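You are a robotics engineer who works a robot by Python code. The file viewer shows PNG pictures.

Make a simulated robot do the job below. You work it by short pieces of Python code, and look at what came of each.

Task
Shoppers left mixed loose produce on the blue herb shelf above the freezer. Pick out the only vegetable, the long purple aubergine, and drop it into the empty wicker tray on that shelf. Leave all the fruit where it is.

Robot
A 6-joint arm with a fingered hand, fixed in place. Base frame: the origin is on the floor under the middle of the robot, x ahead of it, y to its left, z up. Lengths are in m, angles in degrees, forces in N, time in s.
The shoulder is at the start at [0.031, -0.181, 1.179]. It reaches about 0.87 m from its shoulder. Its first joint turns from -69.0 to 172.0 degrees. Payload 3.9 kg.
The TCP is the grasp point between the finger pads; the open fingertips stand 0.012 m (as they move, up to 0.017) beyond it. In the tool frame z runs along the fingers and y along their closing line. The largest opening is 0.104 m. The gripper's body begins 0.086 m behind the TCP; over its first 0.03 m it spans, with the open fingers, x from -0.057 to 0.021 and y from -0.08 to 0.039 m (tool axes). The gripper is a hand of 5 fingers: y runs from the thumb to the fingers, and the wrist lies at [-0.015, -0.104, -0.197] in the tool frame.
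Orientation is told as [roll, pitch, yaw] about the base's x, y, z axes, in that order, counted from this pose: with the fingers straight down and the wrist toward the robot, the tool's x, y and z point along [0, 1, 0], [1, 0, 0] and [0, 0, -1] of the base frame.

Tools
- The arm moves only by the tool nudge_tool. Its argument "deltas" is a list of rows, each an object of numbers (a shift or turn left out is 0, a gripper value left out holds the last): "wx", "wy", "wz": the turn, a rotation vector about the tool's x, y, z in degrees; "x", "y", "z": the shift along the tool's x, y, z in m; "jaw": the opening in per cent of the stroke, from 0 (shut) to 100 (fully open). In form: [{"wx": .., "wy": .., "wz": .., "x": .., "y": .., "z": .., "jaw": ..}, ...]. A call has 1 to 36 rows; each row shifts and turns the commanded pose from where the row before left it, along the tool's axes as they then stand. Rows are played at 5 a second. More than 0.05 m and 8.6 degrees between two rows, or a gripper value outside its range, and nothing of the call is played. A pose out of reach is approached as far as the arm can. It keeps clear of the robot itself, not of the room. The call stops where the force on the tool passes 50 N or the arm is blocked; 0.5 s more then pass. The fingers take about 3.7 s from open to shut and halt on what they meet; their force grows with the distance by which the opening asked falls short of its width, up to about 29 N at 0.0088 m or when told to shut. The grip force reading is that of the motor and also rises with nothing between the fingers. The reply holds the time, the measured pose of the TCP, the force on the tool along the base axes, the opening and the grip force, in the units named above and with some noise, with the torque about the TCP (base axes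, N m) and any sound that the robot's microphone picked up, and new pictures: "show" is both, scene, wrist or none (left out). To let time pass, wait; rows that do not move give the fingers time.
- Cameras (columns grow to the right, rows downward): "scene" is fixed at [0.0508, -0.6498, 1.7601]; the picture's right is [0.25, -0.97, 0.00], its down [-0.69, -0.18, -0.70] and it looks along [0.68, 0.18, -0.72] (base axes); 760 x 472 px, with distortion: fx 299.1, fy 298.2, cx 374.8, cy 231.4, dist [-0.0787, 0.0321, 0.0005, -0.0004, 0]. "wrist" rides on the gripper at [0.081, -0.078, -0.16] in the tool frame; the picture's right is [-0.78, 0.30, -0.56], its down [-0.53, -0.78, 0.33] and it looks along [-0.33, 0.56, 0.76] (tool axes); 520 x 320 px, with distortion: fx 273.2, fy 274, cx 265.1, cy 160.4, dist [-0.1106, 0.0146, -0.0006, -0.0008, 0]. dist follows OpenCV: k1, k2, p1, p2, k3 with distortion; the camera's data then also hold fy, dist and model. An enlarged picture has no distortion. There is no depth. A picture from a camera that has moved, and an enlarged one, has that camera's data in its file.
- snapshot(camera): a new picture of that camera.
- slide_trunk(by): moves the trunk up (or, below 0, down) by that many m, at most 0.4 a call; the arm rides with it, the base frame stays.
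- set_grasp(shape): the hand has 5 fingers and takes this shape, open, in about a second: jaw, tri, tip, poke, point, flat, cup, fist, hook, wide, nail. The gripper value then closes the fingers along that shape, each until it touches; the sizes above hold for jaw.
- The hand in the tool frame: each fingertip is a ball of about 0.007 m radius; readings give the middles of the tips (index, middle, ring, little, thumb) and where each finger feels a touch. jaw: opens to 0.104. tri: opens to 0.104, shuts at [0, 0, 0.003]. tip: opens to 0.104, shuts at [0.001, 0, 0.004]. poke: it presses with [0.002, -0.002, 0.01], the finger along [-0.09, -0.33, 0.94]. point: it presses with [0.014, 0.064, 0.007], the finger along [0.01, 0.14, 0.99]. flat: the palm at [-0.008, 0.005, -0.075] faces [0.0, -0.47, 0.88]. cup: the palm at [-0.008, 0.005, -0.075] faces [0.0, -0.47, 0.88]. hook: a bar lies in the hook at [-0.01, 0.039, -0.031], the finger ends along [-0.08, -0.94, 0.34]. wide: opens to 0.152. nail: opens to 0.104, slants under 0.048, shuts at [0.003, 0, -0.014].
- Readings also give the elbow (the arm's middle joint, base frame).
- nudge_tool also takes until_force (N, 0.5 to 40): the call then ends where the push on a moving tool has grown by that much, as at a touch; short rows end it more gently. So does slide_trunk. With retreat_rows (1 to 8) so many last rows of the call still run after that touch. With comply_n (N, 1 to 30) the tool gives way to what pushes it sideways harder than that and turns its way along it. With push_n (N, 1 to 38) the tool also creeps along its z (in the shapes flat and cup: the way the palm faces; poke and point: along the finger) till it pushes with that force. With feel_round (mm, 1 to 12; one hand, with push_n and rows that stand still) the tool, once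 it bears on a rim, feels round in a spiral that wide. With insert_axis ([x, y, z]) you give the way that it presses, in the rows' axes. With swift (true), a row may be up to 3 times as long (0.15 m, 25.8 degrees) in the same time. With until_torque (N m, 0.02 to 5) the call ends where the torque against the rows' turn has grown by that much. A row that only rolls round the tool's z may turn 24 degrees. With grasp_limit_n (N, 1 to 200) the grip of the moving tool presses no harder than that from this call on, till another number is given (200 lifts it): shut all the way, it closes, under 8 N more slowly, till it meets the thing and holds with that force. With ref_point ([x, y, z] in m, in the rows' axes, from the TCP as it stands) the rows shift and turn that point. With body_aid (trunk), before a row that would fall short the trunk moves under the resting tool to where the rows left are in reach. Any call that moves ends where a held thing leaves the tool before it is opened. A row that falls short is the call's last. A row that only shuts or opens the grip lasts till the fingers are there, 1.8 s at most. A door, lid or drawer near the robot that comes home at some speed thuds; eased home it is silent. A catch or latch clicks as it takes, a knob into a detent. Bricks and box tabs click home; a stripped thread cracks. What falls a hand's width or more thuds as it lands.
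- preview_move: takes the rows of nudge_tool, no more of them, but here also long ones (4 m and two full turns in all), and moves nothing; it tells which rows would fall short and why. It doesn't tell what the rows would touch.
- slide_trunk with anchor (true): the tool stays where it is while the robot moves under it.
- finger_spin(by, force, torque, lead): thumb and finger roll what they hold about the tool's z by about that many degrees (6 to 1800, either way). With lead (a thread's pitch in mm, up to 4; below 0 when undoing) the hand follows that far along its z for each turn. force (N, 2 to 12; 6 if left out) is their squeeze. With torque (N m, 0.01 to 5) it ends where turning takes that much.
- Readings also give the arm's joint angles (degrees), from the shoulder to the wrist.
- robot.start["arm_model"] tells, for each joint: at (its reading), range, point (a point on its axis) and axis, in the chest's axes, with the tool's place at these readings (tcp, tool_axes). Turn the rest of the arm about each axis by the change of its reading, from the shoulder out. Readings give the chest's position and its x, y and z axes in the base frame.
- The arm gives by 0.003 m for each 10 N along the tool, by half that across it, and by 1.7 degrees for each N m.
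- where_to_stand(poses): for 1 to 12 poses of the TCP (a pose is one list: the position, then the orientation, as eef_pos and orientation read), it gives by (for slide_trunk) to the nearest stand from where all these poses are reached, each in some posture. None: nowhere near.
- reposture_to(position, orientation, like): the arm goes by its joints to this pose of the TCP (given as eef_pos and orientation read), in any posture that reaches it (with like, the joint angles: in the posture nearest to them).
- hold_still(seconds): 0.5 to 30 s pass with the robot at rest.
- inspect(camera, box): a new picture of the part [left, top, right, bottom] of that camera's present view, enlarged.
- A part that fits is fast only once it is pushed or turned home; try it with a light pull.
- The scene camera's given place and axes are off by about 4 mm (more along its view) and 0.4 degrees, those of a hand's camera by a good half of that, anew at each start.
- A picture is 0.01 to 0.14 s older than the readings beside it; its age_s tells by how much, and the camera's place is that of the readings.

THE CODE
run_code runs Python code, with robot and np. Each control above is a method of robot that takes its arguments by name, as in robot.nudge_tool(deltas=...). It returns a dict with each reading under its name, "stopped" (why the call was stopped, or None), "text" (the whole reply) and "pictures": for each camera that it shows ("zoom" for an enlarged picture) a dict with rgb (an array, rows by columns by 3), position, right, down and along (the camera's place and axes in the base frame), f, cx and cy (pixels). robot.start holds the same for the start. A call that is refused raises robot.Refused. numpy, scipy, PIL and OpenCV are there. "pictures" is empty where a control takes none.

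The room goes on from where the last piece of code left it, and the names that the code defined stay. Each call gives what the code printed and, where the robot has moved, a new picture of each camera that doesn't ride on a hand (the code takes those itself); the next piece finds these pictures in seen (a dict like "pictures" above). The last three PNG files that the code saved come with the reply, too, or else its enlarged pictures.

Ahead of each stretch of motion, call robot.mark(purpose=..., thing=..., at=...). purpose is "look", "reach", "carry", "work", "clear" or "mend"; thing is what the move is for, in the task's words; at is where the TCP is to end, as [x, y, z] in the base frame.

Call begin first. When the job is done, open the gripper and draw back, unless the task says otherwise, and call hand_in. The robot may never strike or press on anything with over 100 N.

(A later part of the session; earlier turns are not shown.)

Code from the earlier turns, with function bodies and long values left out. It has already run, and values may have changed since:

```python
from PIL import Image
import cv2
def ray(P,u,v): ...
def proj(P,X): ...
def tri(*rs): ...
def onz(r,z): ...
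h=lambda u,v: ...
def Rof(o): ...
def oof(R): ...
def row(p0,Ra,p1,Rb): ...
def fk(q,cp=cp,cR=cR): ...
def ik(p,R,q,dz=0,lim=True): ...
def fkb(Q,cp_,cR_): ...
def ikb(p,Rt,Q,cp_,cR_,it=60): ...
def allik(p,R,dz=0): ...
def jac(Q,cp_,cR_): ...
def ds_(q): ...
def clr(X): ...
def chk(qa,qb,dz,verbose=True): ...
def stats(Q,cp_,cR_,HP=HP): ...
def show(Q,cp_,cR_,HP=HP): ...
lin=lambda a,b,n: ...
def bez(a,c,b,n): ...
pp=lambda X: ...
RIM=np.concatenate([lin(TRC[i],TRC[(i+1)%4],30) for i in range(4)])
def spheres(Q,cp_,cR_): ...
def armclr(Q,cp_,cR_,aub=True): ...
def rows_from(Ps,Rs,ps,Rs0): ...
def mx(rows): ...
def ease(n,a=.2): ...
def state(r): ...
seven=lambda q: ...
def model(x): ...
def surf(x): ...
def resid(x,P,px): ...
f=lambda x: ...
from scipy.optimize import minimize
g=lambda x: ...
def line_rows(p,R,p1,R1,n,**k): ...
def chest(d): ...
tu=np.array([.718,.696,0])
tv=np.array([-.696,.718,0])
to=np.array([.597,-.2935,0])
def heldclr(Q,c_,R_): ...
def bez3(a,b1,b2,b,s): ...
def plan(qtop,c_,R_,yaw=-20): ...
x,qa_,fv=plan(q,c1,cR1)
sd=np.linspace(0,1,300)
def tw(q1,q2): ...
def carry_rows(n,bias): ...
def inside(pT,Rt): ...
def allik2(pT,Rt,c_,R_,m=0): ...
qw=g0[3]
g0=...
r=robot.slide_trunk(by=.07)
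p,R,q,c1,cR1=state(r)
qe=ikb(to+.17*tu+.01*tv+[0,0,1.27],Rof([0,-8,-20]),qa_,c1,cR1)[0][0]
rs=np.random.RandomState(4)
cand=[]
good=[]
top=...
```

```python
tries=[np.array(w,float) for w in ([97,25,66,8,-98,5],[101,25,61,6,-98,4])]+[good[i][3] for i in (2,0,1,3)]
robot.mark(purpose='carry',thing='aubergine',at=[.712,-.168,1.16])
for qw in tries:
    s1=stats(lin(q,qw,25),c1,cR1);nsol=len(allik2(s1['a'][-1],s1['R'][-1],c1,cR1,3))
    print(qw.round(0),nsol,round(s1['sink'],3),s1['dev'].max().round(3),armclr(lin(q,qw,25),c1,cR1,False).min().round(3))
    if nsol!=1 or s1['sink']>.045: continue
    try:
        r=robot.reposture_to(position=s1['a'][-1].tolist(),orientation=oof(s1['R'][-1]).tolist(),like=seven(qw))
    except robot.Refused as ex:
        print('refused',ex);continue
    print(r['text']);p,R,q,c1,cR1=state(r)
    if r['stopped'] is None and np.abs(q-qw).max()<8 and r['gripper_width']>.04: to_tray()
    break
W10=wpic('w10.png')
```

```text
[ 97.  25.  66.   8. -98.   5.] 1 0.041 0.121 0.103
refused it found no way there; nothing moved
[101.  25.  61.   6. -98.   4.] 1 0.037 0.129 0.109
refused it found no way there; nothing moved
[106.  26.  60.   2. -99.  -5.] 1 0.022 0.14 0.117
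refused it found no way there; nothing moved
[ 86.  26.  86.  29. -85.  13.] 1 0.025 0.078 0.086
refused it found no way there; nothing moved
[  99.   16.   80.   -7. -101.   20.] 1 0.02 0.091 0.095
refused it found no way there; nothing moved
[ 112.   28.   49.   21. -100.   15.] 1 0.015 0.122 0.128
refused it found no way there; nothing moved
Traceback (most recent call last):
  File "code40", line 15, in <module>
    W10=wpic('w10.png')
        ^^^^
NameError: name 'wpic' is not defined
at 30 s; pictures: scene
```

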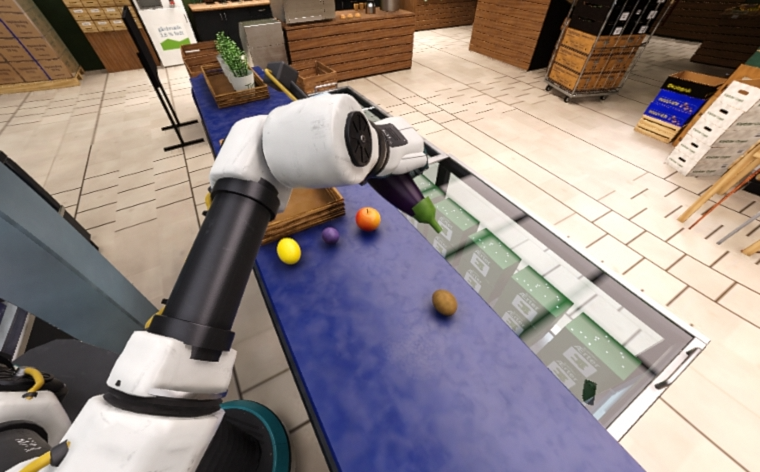

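```python
from scipy.interpolate import PchipInterpolator, CubicSpline
def wpic(name):
    W=robot.snapshot(camera='wrist')['pictures']['wrist']
    im=cv2.resize(W['rgb'],None,fx=2,fy=2,interpolation=cv2.INTER_CUBIC)
    for X in RIM:
        d=X-W['position']
        if d@W['along']/np.linalg.norm(d)>.6: cv2.circle(im,tuple(int(v) for v in proj(W,X)[0]*2+.5),2,(255,255,0),-1)
    Image.fromarray(im).save(name);return W
def cost(x):
    Q=bez3(q,x[:6],x[6:],qe,np.linspace(0,1,24));s=stats(Q,c1,cR1);hc,low=heldclr(Q,c1,cR1)
    c=s['len']+.2*s['rot']+.2*np.radians(np.linalg.norm(np.diff(Q,axis=0),axis=1).sum())+3*(np.diff(s['a'],axis=0)**2).sum()+30*(np.radians(np.diff(Q,2,axis=0))**2).sum()
    pen=10*max(0,.05-armclr(Q,c1,cR1,False).min())**2+10*max(0,1.24-low.min())**2+(np.maximum(0,-106-Q[:,4])**2).sum()*1e-4
    return c+1000*pen
x=minimize(lambda y:cost(y*50),np.r_[q+(qe-q)/3,q+(qe-q)*2/3]/50,method='SLSQP',options=dict(maxiter=100,eps=1e-5)).x*50
paths={'opt':bez3(q,x[:6],x[6:],qe,sd)}
j2=q[1]+(qe[1]-q[1])*sd
def viapath(V):
    V=np.array([q]+V+[qe]);return CubicSpline(-V[:,1],V,bc_type='natural')(-j2)
paths['flat']=viapath([[40,88,99,80,-69,46],[50,60,95,57,-77,39],[63,25,78,18,-86,28]])
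paths['flatter']=viapath([[39,97,99,86,-68,48],[44,78,99,73,-72,44],[50,58,95,55,-77,39],[63,25,78,18,-86,28]])
off=p-fkb(q,c1,cR1)[0][0];print('off',off)
def mkrows(Qd,n,bias):
    ad,Rd,_,_=fkb(Qd,c1,cR1);k=np.argmin(np.abs(ds_(Qd)));U,Sv,Vt=np.linalg.svd(jac(Qd[k],c1,cR1)[0]);un=U[:,-1];vn=Vt[-1]
    if un@(tw(Qd[k],Qd[k]+10*vn)+tw(Qd[k],Qd[k]-10*vn))>0: un=-un
    dl=np.sqrt((np.linalg.norm(np.diff(ad,axis=0),axis=1)/.04)**2+(np.abs(np.diff(Qd,axis=0)).max(1)/12)**2);L=np.r_[0,np.cumsum(dl)];L/=L[-1]
    s=np.interp(ease(n,.14),L,sd);Q=np.stack([np.interp(s,sd,Qd[:,j]) for j in range(6)],1);a,Rq,_,_=fkb(Q,c1,cR1)
    w=np.exp(-((s-sd[k])/.12)**2)[:,None]*bias
    return rows_from(a+off*np.clip(2-2*s,0,1)[:,None]+w*un[:3]/(un[:3]@un[:3]),Rq,p,R),Q
def brief(t):
    if 'every row' in t: return 'ok'
    rr_=t[t.find('row')+4:t.find('(')].replace(' ','').split(',');return rr_[0]+'-'+rr_[-1]
for nme,Qd in paths.items():
    print(nme,armclr(Qd,c1,cR1,False).min(),mx(mkrows(Qd,22,0)[0]));show(Qd[::33],c1,cR1)
    for bias in (-.004,-.003,-.002,-.001,0,.001,.002,.003,.005):
        print(bias,[brief(robot.preview_move(deltas=mkrows(Qd,n,bias)[0])['text']) for n in (22,23,24,25,27,30)])
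```

```text
off [ 0.001 -0.002 -0.002]
opt 0.049856016323730365 (np.float64(0.03575869818902714), np.float64(4.062699760897979))
[ 22. 117.  94. 101. -54.  51.] [ 0.439 -0.555  1.497] [ 27. -15. -38.] sv 0.042 dev 0.000 clr 0.380 low 1.472
[ 32. 101.  97.  89. -64.  48.] [ 0.439 -0.565  1.461] [ 28. -16. -35.] sv 0.023 dev 0.035 clr 0.309 low 1.436
[ 41.  86.  97.  76. -72.  44.] [ 0.462 -0.562  1.435] [ 29. -18. -33.] sv -0.004 dev 0.057 clr 0.231 low 1.407
[ 49.  70.  96.  63. -79.  41.] [ 0.499 -0.548  1.416] [ 29. -20. -32.] sv -0.031 dev 0.071 clr 0.174 low 1.386
[ 55.  55.  93.  50. -84.  37.] [ 0.544 -0.521  1.398] [ 29. -20. -32.] sv -0.057 dev 0.083 clr 0.140 low 1.368
[ 61.  41.  89.  36. -88.  33.] [ 0.593 -0.48   1.379] [ 28. -18. -32.] sv -0.080 dev 0.091 clr 0.126 low 1.351
[ 65.  27.  82.  21. -90.  29.] [ 0.638 -0.423  1.356] [ 25. -15. -30.] sv -0.098 dev 0.090 clr 0.127 low 1.331
[ 68.  14.  75.   7. -91.  26.] [ 0.676 -0.35   1.329] [ 20. -12. -28.] sv -0.106 dev 0.075 clr 0.142 low 1.307
[ 71.   1.  65.  -8. -89.  24.] [ 0.701 -0.266  1.3  ] [ 12.  -9. -25.] sv -0.101 dev 0.045 clr 0.172 low 1.281
[ 72. -11.  54. -23. -85.  23.] [ 0.712 -0.174  1.272] [  1.  -8. -20.] sv -0.086 dev 0.000 clr 0.208 low 1.253
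len 0.589653548841355 rot 40.988879967533066 sink 0.0
-0.004 ['14-21', '14-22', '15-23', '16-24', '17-26', '19-29']
-0.003 ['14-21', '14-22', '15-23', '16-24', '17-26', '19-29']
-0.002 ['14-21', '14-22', '15-23', '16-24', '17-26', '19-29']
-0.001 ['14-21', '14-22', 'ok', 'ok', '17-26', '19-29']
0 ['ok', 'ok', 'ok', 'ok', 'ok', 'ok']
0.001 ['ok', 'ok', '5-5', 'ok', 'ok', '6-6']
0.002 ['5-5', '5-5', '5-5', '5-5', '5-5', '7-7']
0.003 ['4-4', '5-5', '5-5', '5-5', '5-5', '6-6']
0.005 ['4-4', '4-5', '4-5', '5-5', '5-5', '5-6']
flat 0.03512626062698722 (np.float64(0.03683796262929604), np.float64(3.7905128663910936))
[ 22. 117.  94. 101. -54.  51.] [ 0.439 -0.555  1.497] [ 27. -15. -38.] sv 0.042 dev 0.000 clr 0.380 low 1.472
[ 31. 103.  97.  91. -62.  49.] [ 0.439 -0.556  1.469] [ 29. -16. -35.] sv 0.026 dev 0.025 clr 0.319 low 1.443
[ 40.  89.  99.  80. -69.  46.] [ 0.459 -0.545  1.448] [ 30. -18. -32.] sv 0.001 dev 0.036 clr 0.246 low 1.420
[ 45.  74.  98.  70. -73.  43.] [ 0.498 -0.529  1.424] [ 32. -20. -30.] sv -0.025 dev 0.052 clr 0.185 low 1.394
[ 50.  60.  95.  57. -77.  39.] [ 0.545 -0.513  1.395] [ 33. -21. -30.] sv -0.051 dev 0.079 clr 0.141 low 1.363
[ 55.  46.  90.  42. -81.  34.] [ 0.593 -0.492  1.364] [ 31. -20. -31.] sv -0.075 dev 0.105 clr 0.116 low 1.334
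[ 61.  32.  82.  26. -85.  30.] [ 0.639 -0.451  1.332] [ 27. -16. -31.] sv -0.095 dev 0.118 clr 0.112 low 1.306
[ 65.  18.  73.   9. -87.  26.] [ 0.678 -0.382  1.302] [ 20. -12. -30.] sv -0.103 dev 0.107 clr 0.127 low 1.280
[ 69.   3.  64.  -7. -86.  24.] [ 0.705 -0.287  1.279] [ 12.  -9. -27.] sv -0.098 dev 0.068 clr 0.161 low 1.260
[ 72. -11.  54. -23. -85.  23.] [ 0.712 -0.175  1.27 ] [  1.  -8. -20.] sv -0.085 dev 0.000 clr 0.207 low 1.252
len 0.593793418122753 rot 49.67186266598777 sink 0.0
-0.004 ['14-21', '15-22', '15-23', '16-24', '17-26', '19-29']
-0.003 ['14-21', '15-22', '15-23', '16-24', '17-26', '19-29']
-0.002 ['14-21', '15-22', '15-23', '16-24', '17-26', '19-29']
-0.001 ['14-21', 'ok', 'ok', 'ok', 'ok', 'ok']
0 ['ok', 'ok', 'ok', 'ok', 'ok', 'ok']
0.001 ['5-5', '5-5', 'ok', '5-5', '6-6', '6-6']
0.002 ['4-4', 'ok', '5-5', '5-5', '5-5', 'ok']
0.003 ['4-4', '4-5', '5-23', '5-5', '5-5', '6-6']
0.005 ['4-4', '4-5', '4-5', '4-5', '5-5', '5-6']
flatter 0.03353338549426364 (np.float64(0.03734137961137275), np.float64(3.80216789462878))
[ 22. 117.  94. 101. -54.  51.] [ 0.439 -0.555  1.497] [ 27. -15. -38.] sv 0.042 dev 0.000 clr 0.380 low 1.472
[ 35. 103.  98.  90. -65.  49.] [ 0.425 -0.556  1.488] [ 29. -17. -35.] sv 0.026 dev 0.016 clr 0.319 low 1.460
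[ 42.  89. 100.  80. -70.  46.] [ 0.452 -0.542  1.462] [ 31. -19. -32.] sv 0.001 dev 0.024 clr 0.247 low 1.433
[ 45.  74.  99.  70. -73.  43.] [ 0.5   -0.525  1.422] [ 32. -20. -30.] sv -0.025 dev 0.052 clr 0.185 low 1.391
[ 49.  60.  96.  57. -76.  40.] [ 0.546 -0.509  1.392] [ 33. -21. -30.] sv -0.051 dev 0.078 clr 0.139 low 1.361
[ 55.  46.  90.  42. -81.  35.] [ 0.593 -0.49   1.364] [ 31. -20. -31.] sv -0.076 dev 0.104 clr 0.115 low 1.334
[ 61.  32.  82.  26. -85.  30.] [ 0.639 -0.451  1.333] [ 27. -16. -32.] sv -0.095 dev 0.117 clr 0.112 low 1.306
[ 65.  18.  73.   9. -87.  26.] [ 0.678 -0.382  1.302] [ 20. -12. -30.] sv -0.103 dev 0.107 clr 0.128 low 1.280
[ 69.   3.  64.  -7. -86.  24.] [ 0.705 -0.287  1.278] [ 12.  -9. -26.] sv -0.098 dev 0.068 clr 0.161 low 1.259
[ 72. -11.  54. -23. -85.  23.] [ 0.712 -0.175  1.27 ] [  1.  -8. -20.] sv -0.085 dev 0.000 clr 0.207 low 1.252
len 0.6035562815448967 rot 50.784574842748704 sink 0.0
-0.004 ['14-21', '15-22', '15-23', '16-24', '17-26', '19-29']
-0.003 ['14-21', '15-22', '15-23', '16-24', '17-26', '19-29']
-0.002 ['14-21', '15-22', '15-23', '16-24', '17-26', '19-29']
-0.001 ['ok', 'ok', 'ok', 'ok', 'ok', 'ok']
0 ['ok', 'ok', 'ok', 'ok', 'ok', 'ok']
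0.001 ['5-5', '5-5', '5-5', '5-5', '6-6', '6-6']
0.002 ['4-5', '5-5', '5-5', '5-5', '5-5', '5-6']
0.003 ['4-5', '4-5', '4-5', '5-5', '5-5', '5-7']
0.005 ['4-5', '4-5', '4-5', '4-5', '5-6', '5-6']
at 30 s; pictures: scene
```

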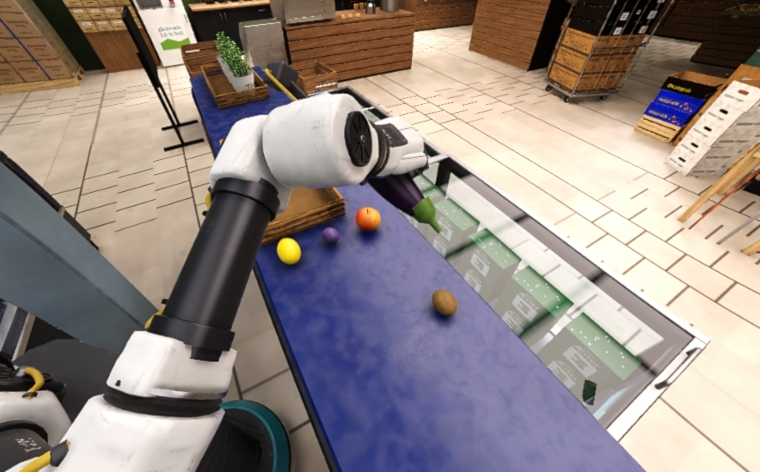

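```python
rows,Q=mkrows(paths['opt'],27,.0007)
t=robot.preview_move(deltas=rows)['text'];print(t,heldclr(Q,c1,cR1)[0].min())
if 'every row' in t:
    robot.mark(purpose='carry',thing='aubergine',at=[.712,-.168,1.16])
    r=robot.nudge_tool(deltas=rows);print(r['text']);p,R,q,c1,cR1=state(r)
W10=wpic('w10.png')
Z5=robot.inspect(camera='scene',box=[190,100,400,280])['pictures']['zoom'];Image.fromarray(Z5['rgb']).save('z5.png')
```

```text
every row is in reach
fingertips at the last pose, as now bent (base frame): [[0.743, -0.172, 1.272], [0.737, -0.188, 1.272], [0.729, -0.203, 1.275], [0.721, -0.215, 1.287], [0.682, -0.155, 1.264]] 0.0715057810011992
time: 36.8
eef_pos: [0.7123, -0.1672, 1.2712]
orientation: [0.4, -8.1, -19.9]
force: [-0.1, -0.2, -3.4]
ft_torque: [-0.05, -0.01, 0.0]
gripper_width: 0.0457
grip_force: 18.3
shape: jaw
fingertips: [[0.0055, 0.0302, 0.004], [-0.0117, 0.0288, 0.0039], [-0.0271, 0.0263, 0.0002], [-0.0422, 0.0259, -0.0122], [0.0017, -0.0337, 0.0034]]
touch: [[0.0061, 0.0264, 0.0027], [-0.011, 0.0241, 0.0029], [-0.0254, 0.0224, 0.001], -, [0.0008, -0.0291, 0.0033]]
joint angles: [72.0, -11.4, 0.0, 54.9, -23.8, -85.8, 22.3]
elbow: [0.3266, -0.1172, 1.2799]
joints allow a turn about the tool's z of: [40.0, -70.0]
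trunk travel left (down, up): [-0.454, 0.004]
chest position: [-0.0265, -0.0026, 1.3495]
chest axes: [[1.0, 0.0, -0.0028], [0.0, 1.0, 0.0016], [0.0028, -0.0016, 1.0]]
at 37 s; pictures: scene, w10.png, z5.png
```

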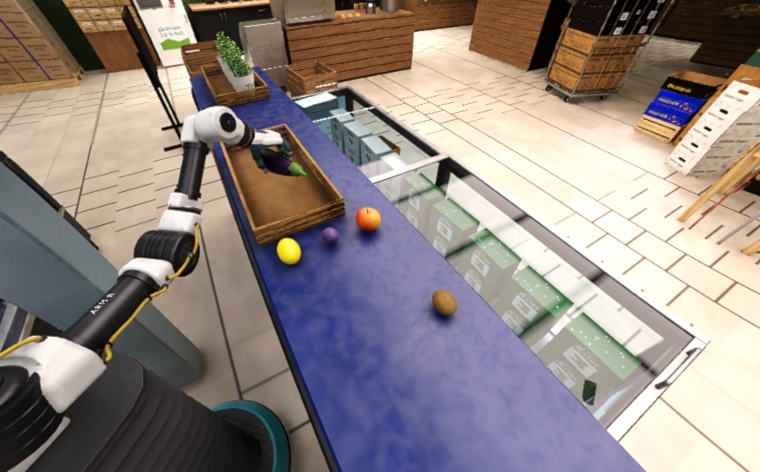

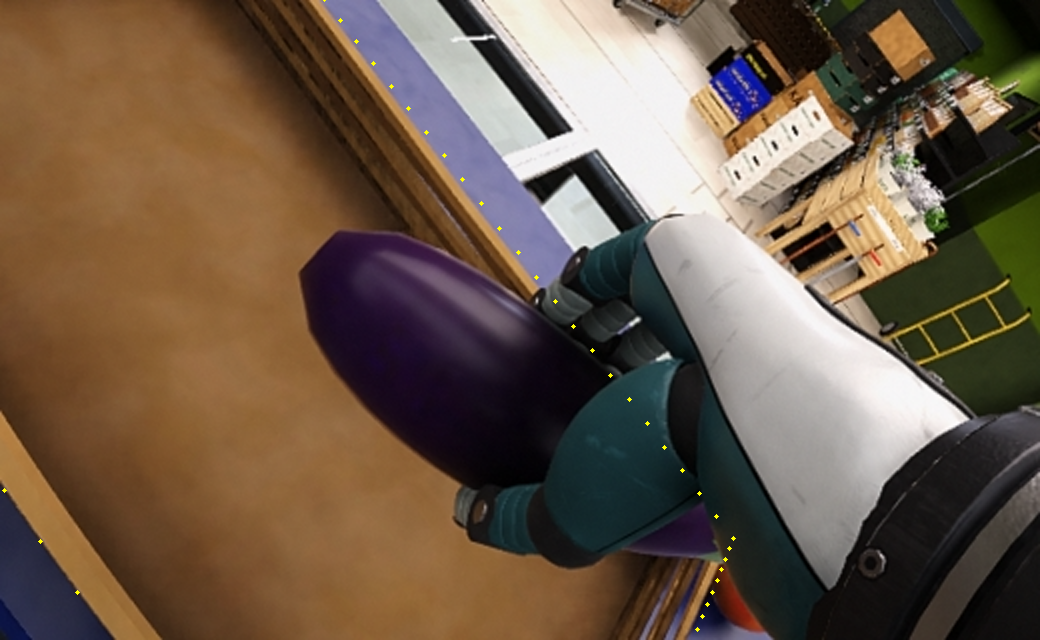

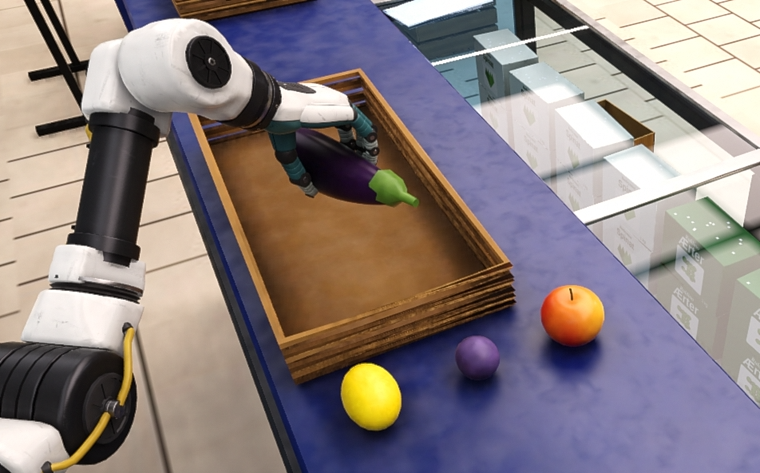

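```python
Rf=Rof([0,-1,-22]);pf=np.array([.714,-.166,1.183])
for z in (1.183,1.15):
    qq=ikb(np.r_[pf[:2],z],Rf,q,c1,cR1)[0];print(qq,armclr(qq,c1,cR1,False),heldclr(qq,c1,cR1),inside(pf,Rf))
rows=line_rows(p,R,pf,Rf,7);t=robot.preview_move(deltas=rows+[dict(z=.035)])['text'];print(t)
if 'every row' in t and armclr(qq,c1,cR1,False)[0]>.03:
    robot.mark(purpose='carry',thing='aubergine',at=[.714,-.166,1.158])
    r=robot.nudge_tool(deltas=rows);print(r['eef_pos'],r['force'],r['stopped']);p,R,q,c1,cR1=state(r)
    if r['force'][2]<-1.5:
        d=R.T@np.array([0,0,-.003])
        r=robot.nudge_tool(deltas=[dict(x=float(d[0]),y=float(d[1]),z=float(d[2]))]*12,until_force=2.5);print(r['text']);p,R,q,c1,cR1=state(r)
W11=wpic('w11.png')
Z6=robot.inspect(camera='scene',box=[200,120,360,250])['pictures']['zoom'];Image.fromarray(Z6['rgb']).save('z6.png')
```

```text
[[ 68.384 -10.546  46.838 -22.414 -81.755  27.101]] [0.084] (array([0.047]), array([1.16])) 0.03491923474615012
[[ 65.066 -10.544  47.054 -22.958 -78.775  27.876]] [0.07] (array([0.061]), array([1.127])) 0.03491923474615012
every row is in reach
fingertips at the last pose, as now bent (base frame): [[0.745, -0.173, 1.145], [0.737, -0.189, 1.145], [0.729, -0.203, 1.149], [0.723, -0.216, 1.161], [0.684, -0.154, 1.145]]
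[0.7143, -0.1672, 1.1835] [-0.5, -0.1, -3.4] None
time: 41.5
eef_pos: [0.7149, -0.1663, 1.1566]
orientation: [-0.3, -0.9, -22.0]
force: [0.4, -0.4, -2.5]
ft_torque: [0.02, 0.0, -0.01]
gripper_width: 0.0457
grip_force: 18.6
shape: jaw
fingertips: [[0.0055, 0.0302, 0.004], [-0.0111, 0.0294, 0.0036], [-0.0263, 0.0275, -0.0001], [-0.0422, 0.0259, -0.0122], [0.0006, -0.0333, 0.0021]]
touch: [[0.0061, 0.0258, 0.0025], [-0.0107, 0.0254, 0.0038], [-0.0269, 0.0232, 0.0002], [-0.0423, 0.0209, -0.0116], [0.0, -0.0291, 0.0036]]
joint angles: [65.8, -10.6, 0.0, 47.0, -23.2, -79.6, 27.6]
elbow: [0.3212, -0.1192, 1.2424]
joints allow a turn about the tool's z of: [30.0, -70.0]
trunk travel left (down, up): [-0.453, 0.004]
chest position: [-0.0267, -0.0025, 1.3494]
chest axes: [[1.0, 0.0, -0.0026], [0.0, 1.0, 0.0015], [0.0026, -0.0015, 1.0]]
stopped in row 12: the force on the tool changed by as much as was asked; the commanded pose now lies on the row's line, as far along as the tool got
at 41 s; pictures: scene, w11.png, z6.png
```

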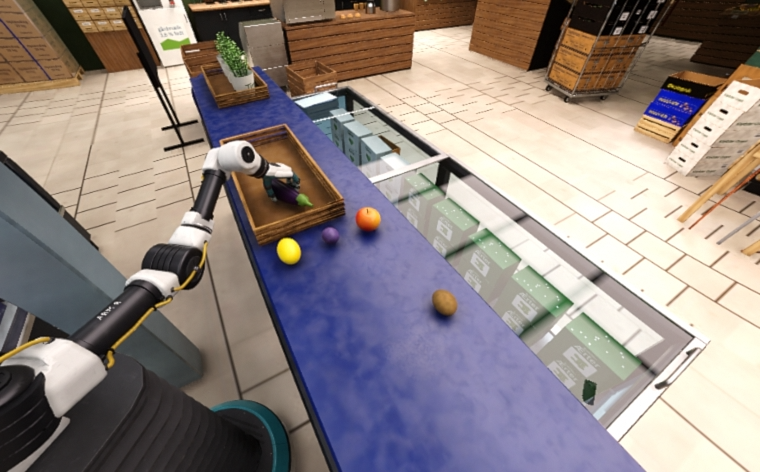

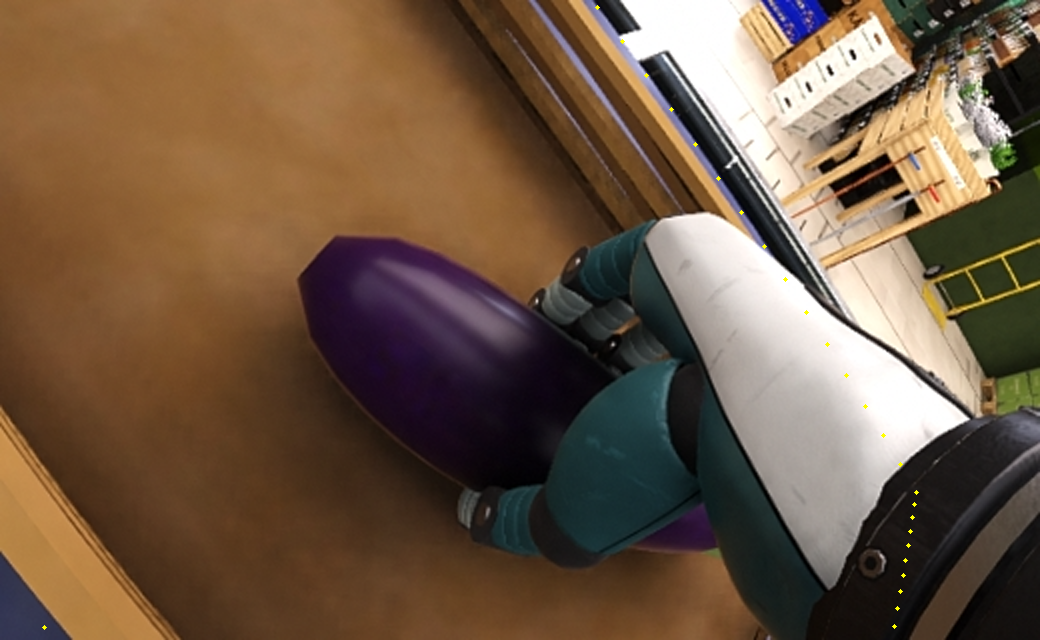

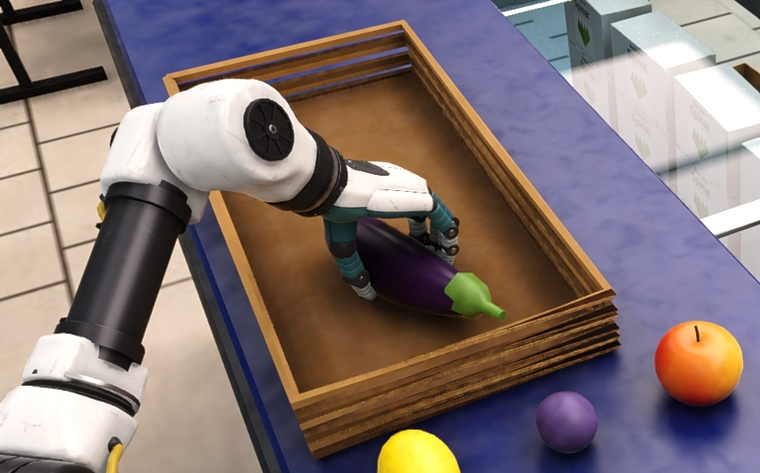

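```python
s=ease(10,.3);Ps=p+np.stack([-.07*s**3,.015*s**3,.20*s],1)
up=rows_from(Ps,[R]*len(Ps),p,R);up[0]['jaw']=100
rows=[dict(jaw=88)]+up
t=robot.preview_move(deltas=rows)['text'];print(t,mx(up))
if 'every row' in t:
    robot.mark(purpose='clear',thing='aubergine',at=Ps[-1].round(3).tolist())
    r=robot.nudge_tool(deltas=rows);print(r['text']);p,R,q,c1,cR1=state(r)
W12=wpic('w12.png')
Z7=robot.inspect(camera='scene',box=[205,110,395,280])['pictures']['zoom'];Image.fromarray(Z7['rgb']).save('z7.png')
```

```text
every row is in reach
fingertips at the last pose, as now bent (base frame): [[0.675, -0.157, 1.352], [0.668, -0.173, 1.352], [0.66, -0.187, 1.356], [0.653, -0.2, 1.368], [0.613, -0.139, 1.351]] (np.float64(0.03260364764013213), np.float64(0.0))
time: 45.0
eef_pos: [0.6423, -0.1524, 1.3536]
orientation: [-0.3, -1.0, -22.0]
force: [-0.3, 0.2, 0.0]
ft_torque: [0.02, 0.0, 0.04]
gripper_width: 0.1013
grip_force: 0.1
shape: jaw
fingertips: [[0.0059, 0.0586, 0.0033], [-0.011, 0.0584, 0.0038], [-0.0283, 0.0589, 0.0004], [-0.0436, 0.0535, -0.0172], [-0.0003, -0.06, 0.0025]]
joint angles: [79.6, -13.6, 0.0, 61.3, -24.3, -106.6, 20.2]
elbow: [0.3298, -0.1014, 1.3208]
joints allow a turn about the tool's z of: [50.0, -90.0]
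trunk travel left (down, up): [-0.453, 0.004]
chest position: [-0.0268, -0.0022, 1.3503]
chest axes: [[1.0, 0.0, -0.0022], [0.0, 1.0, 0.0014], [0.0022, -0.0014, 1.0]]
at 45 s; pictures: scene, w12.png, z7.png
```

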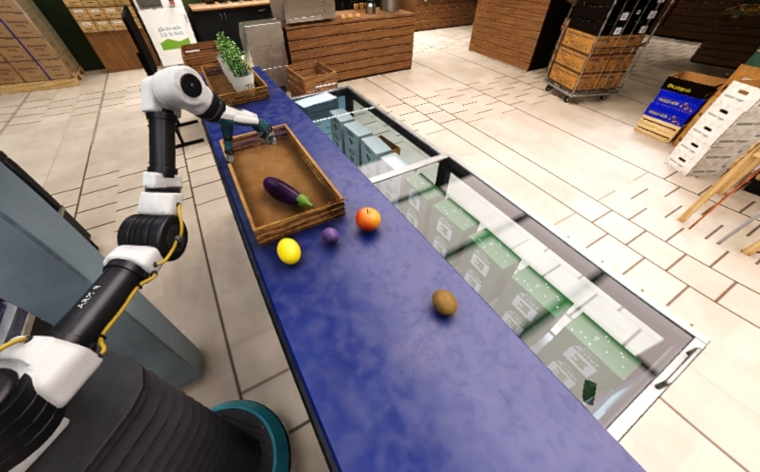

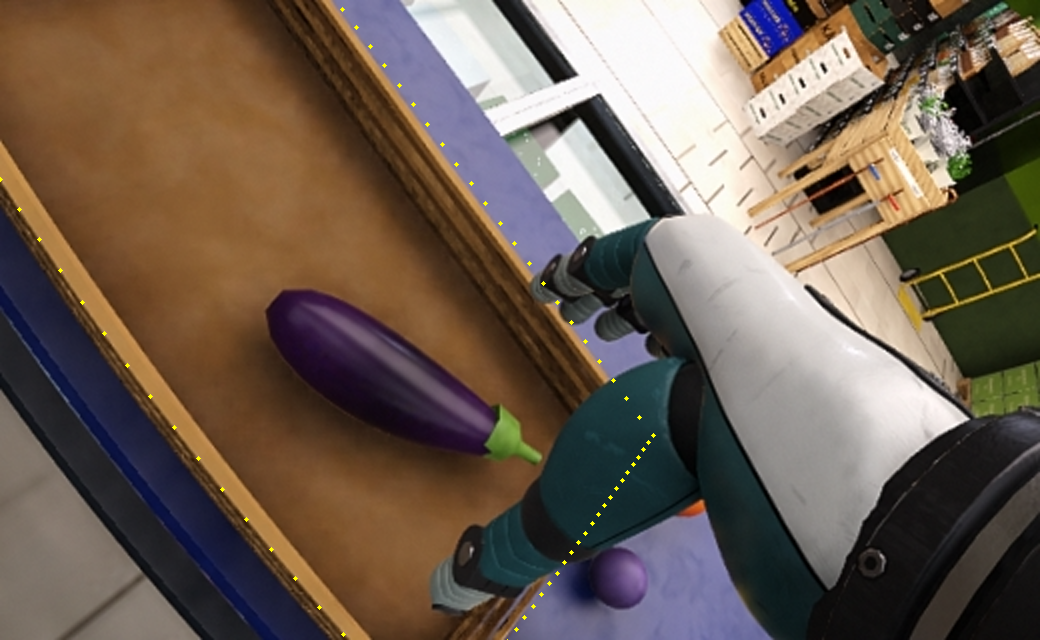

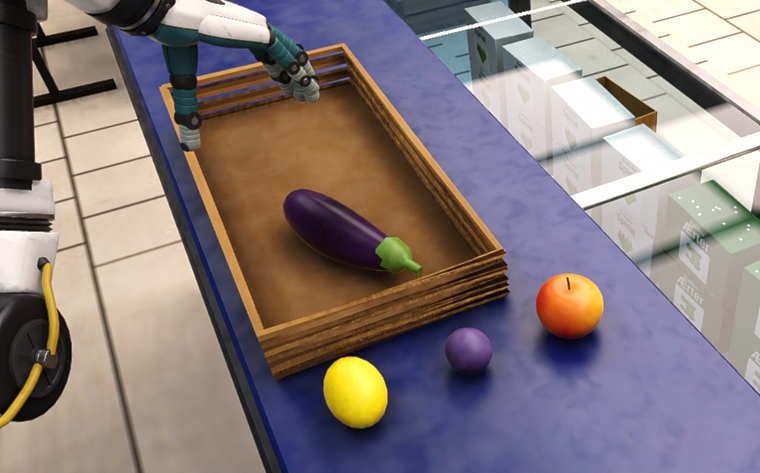

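Request:
hand_in()

```text
Handed in.
```

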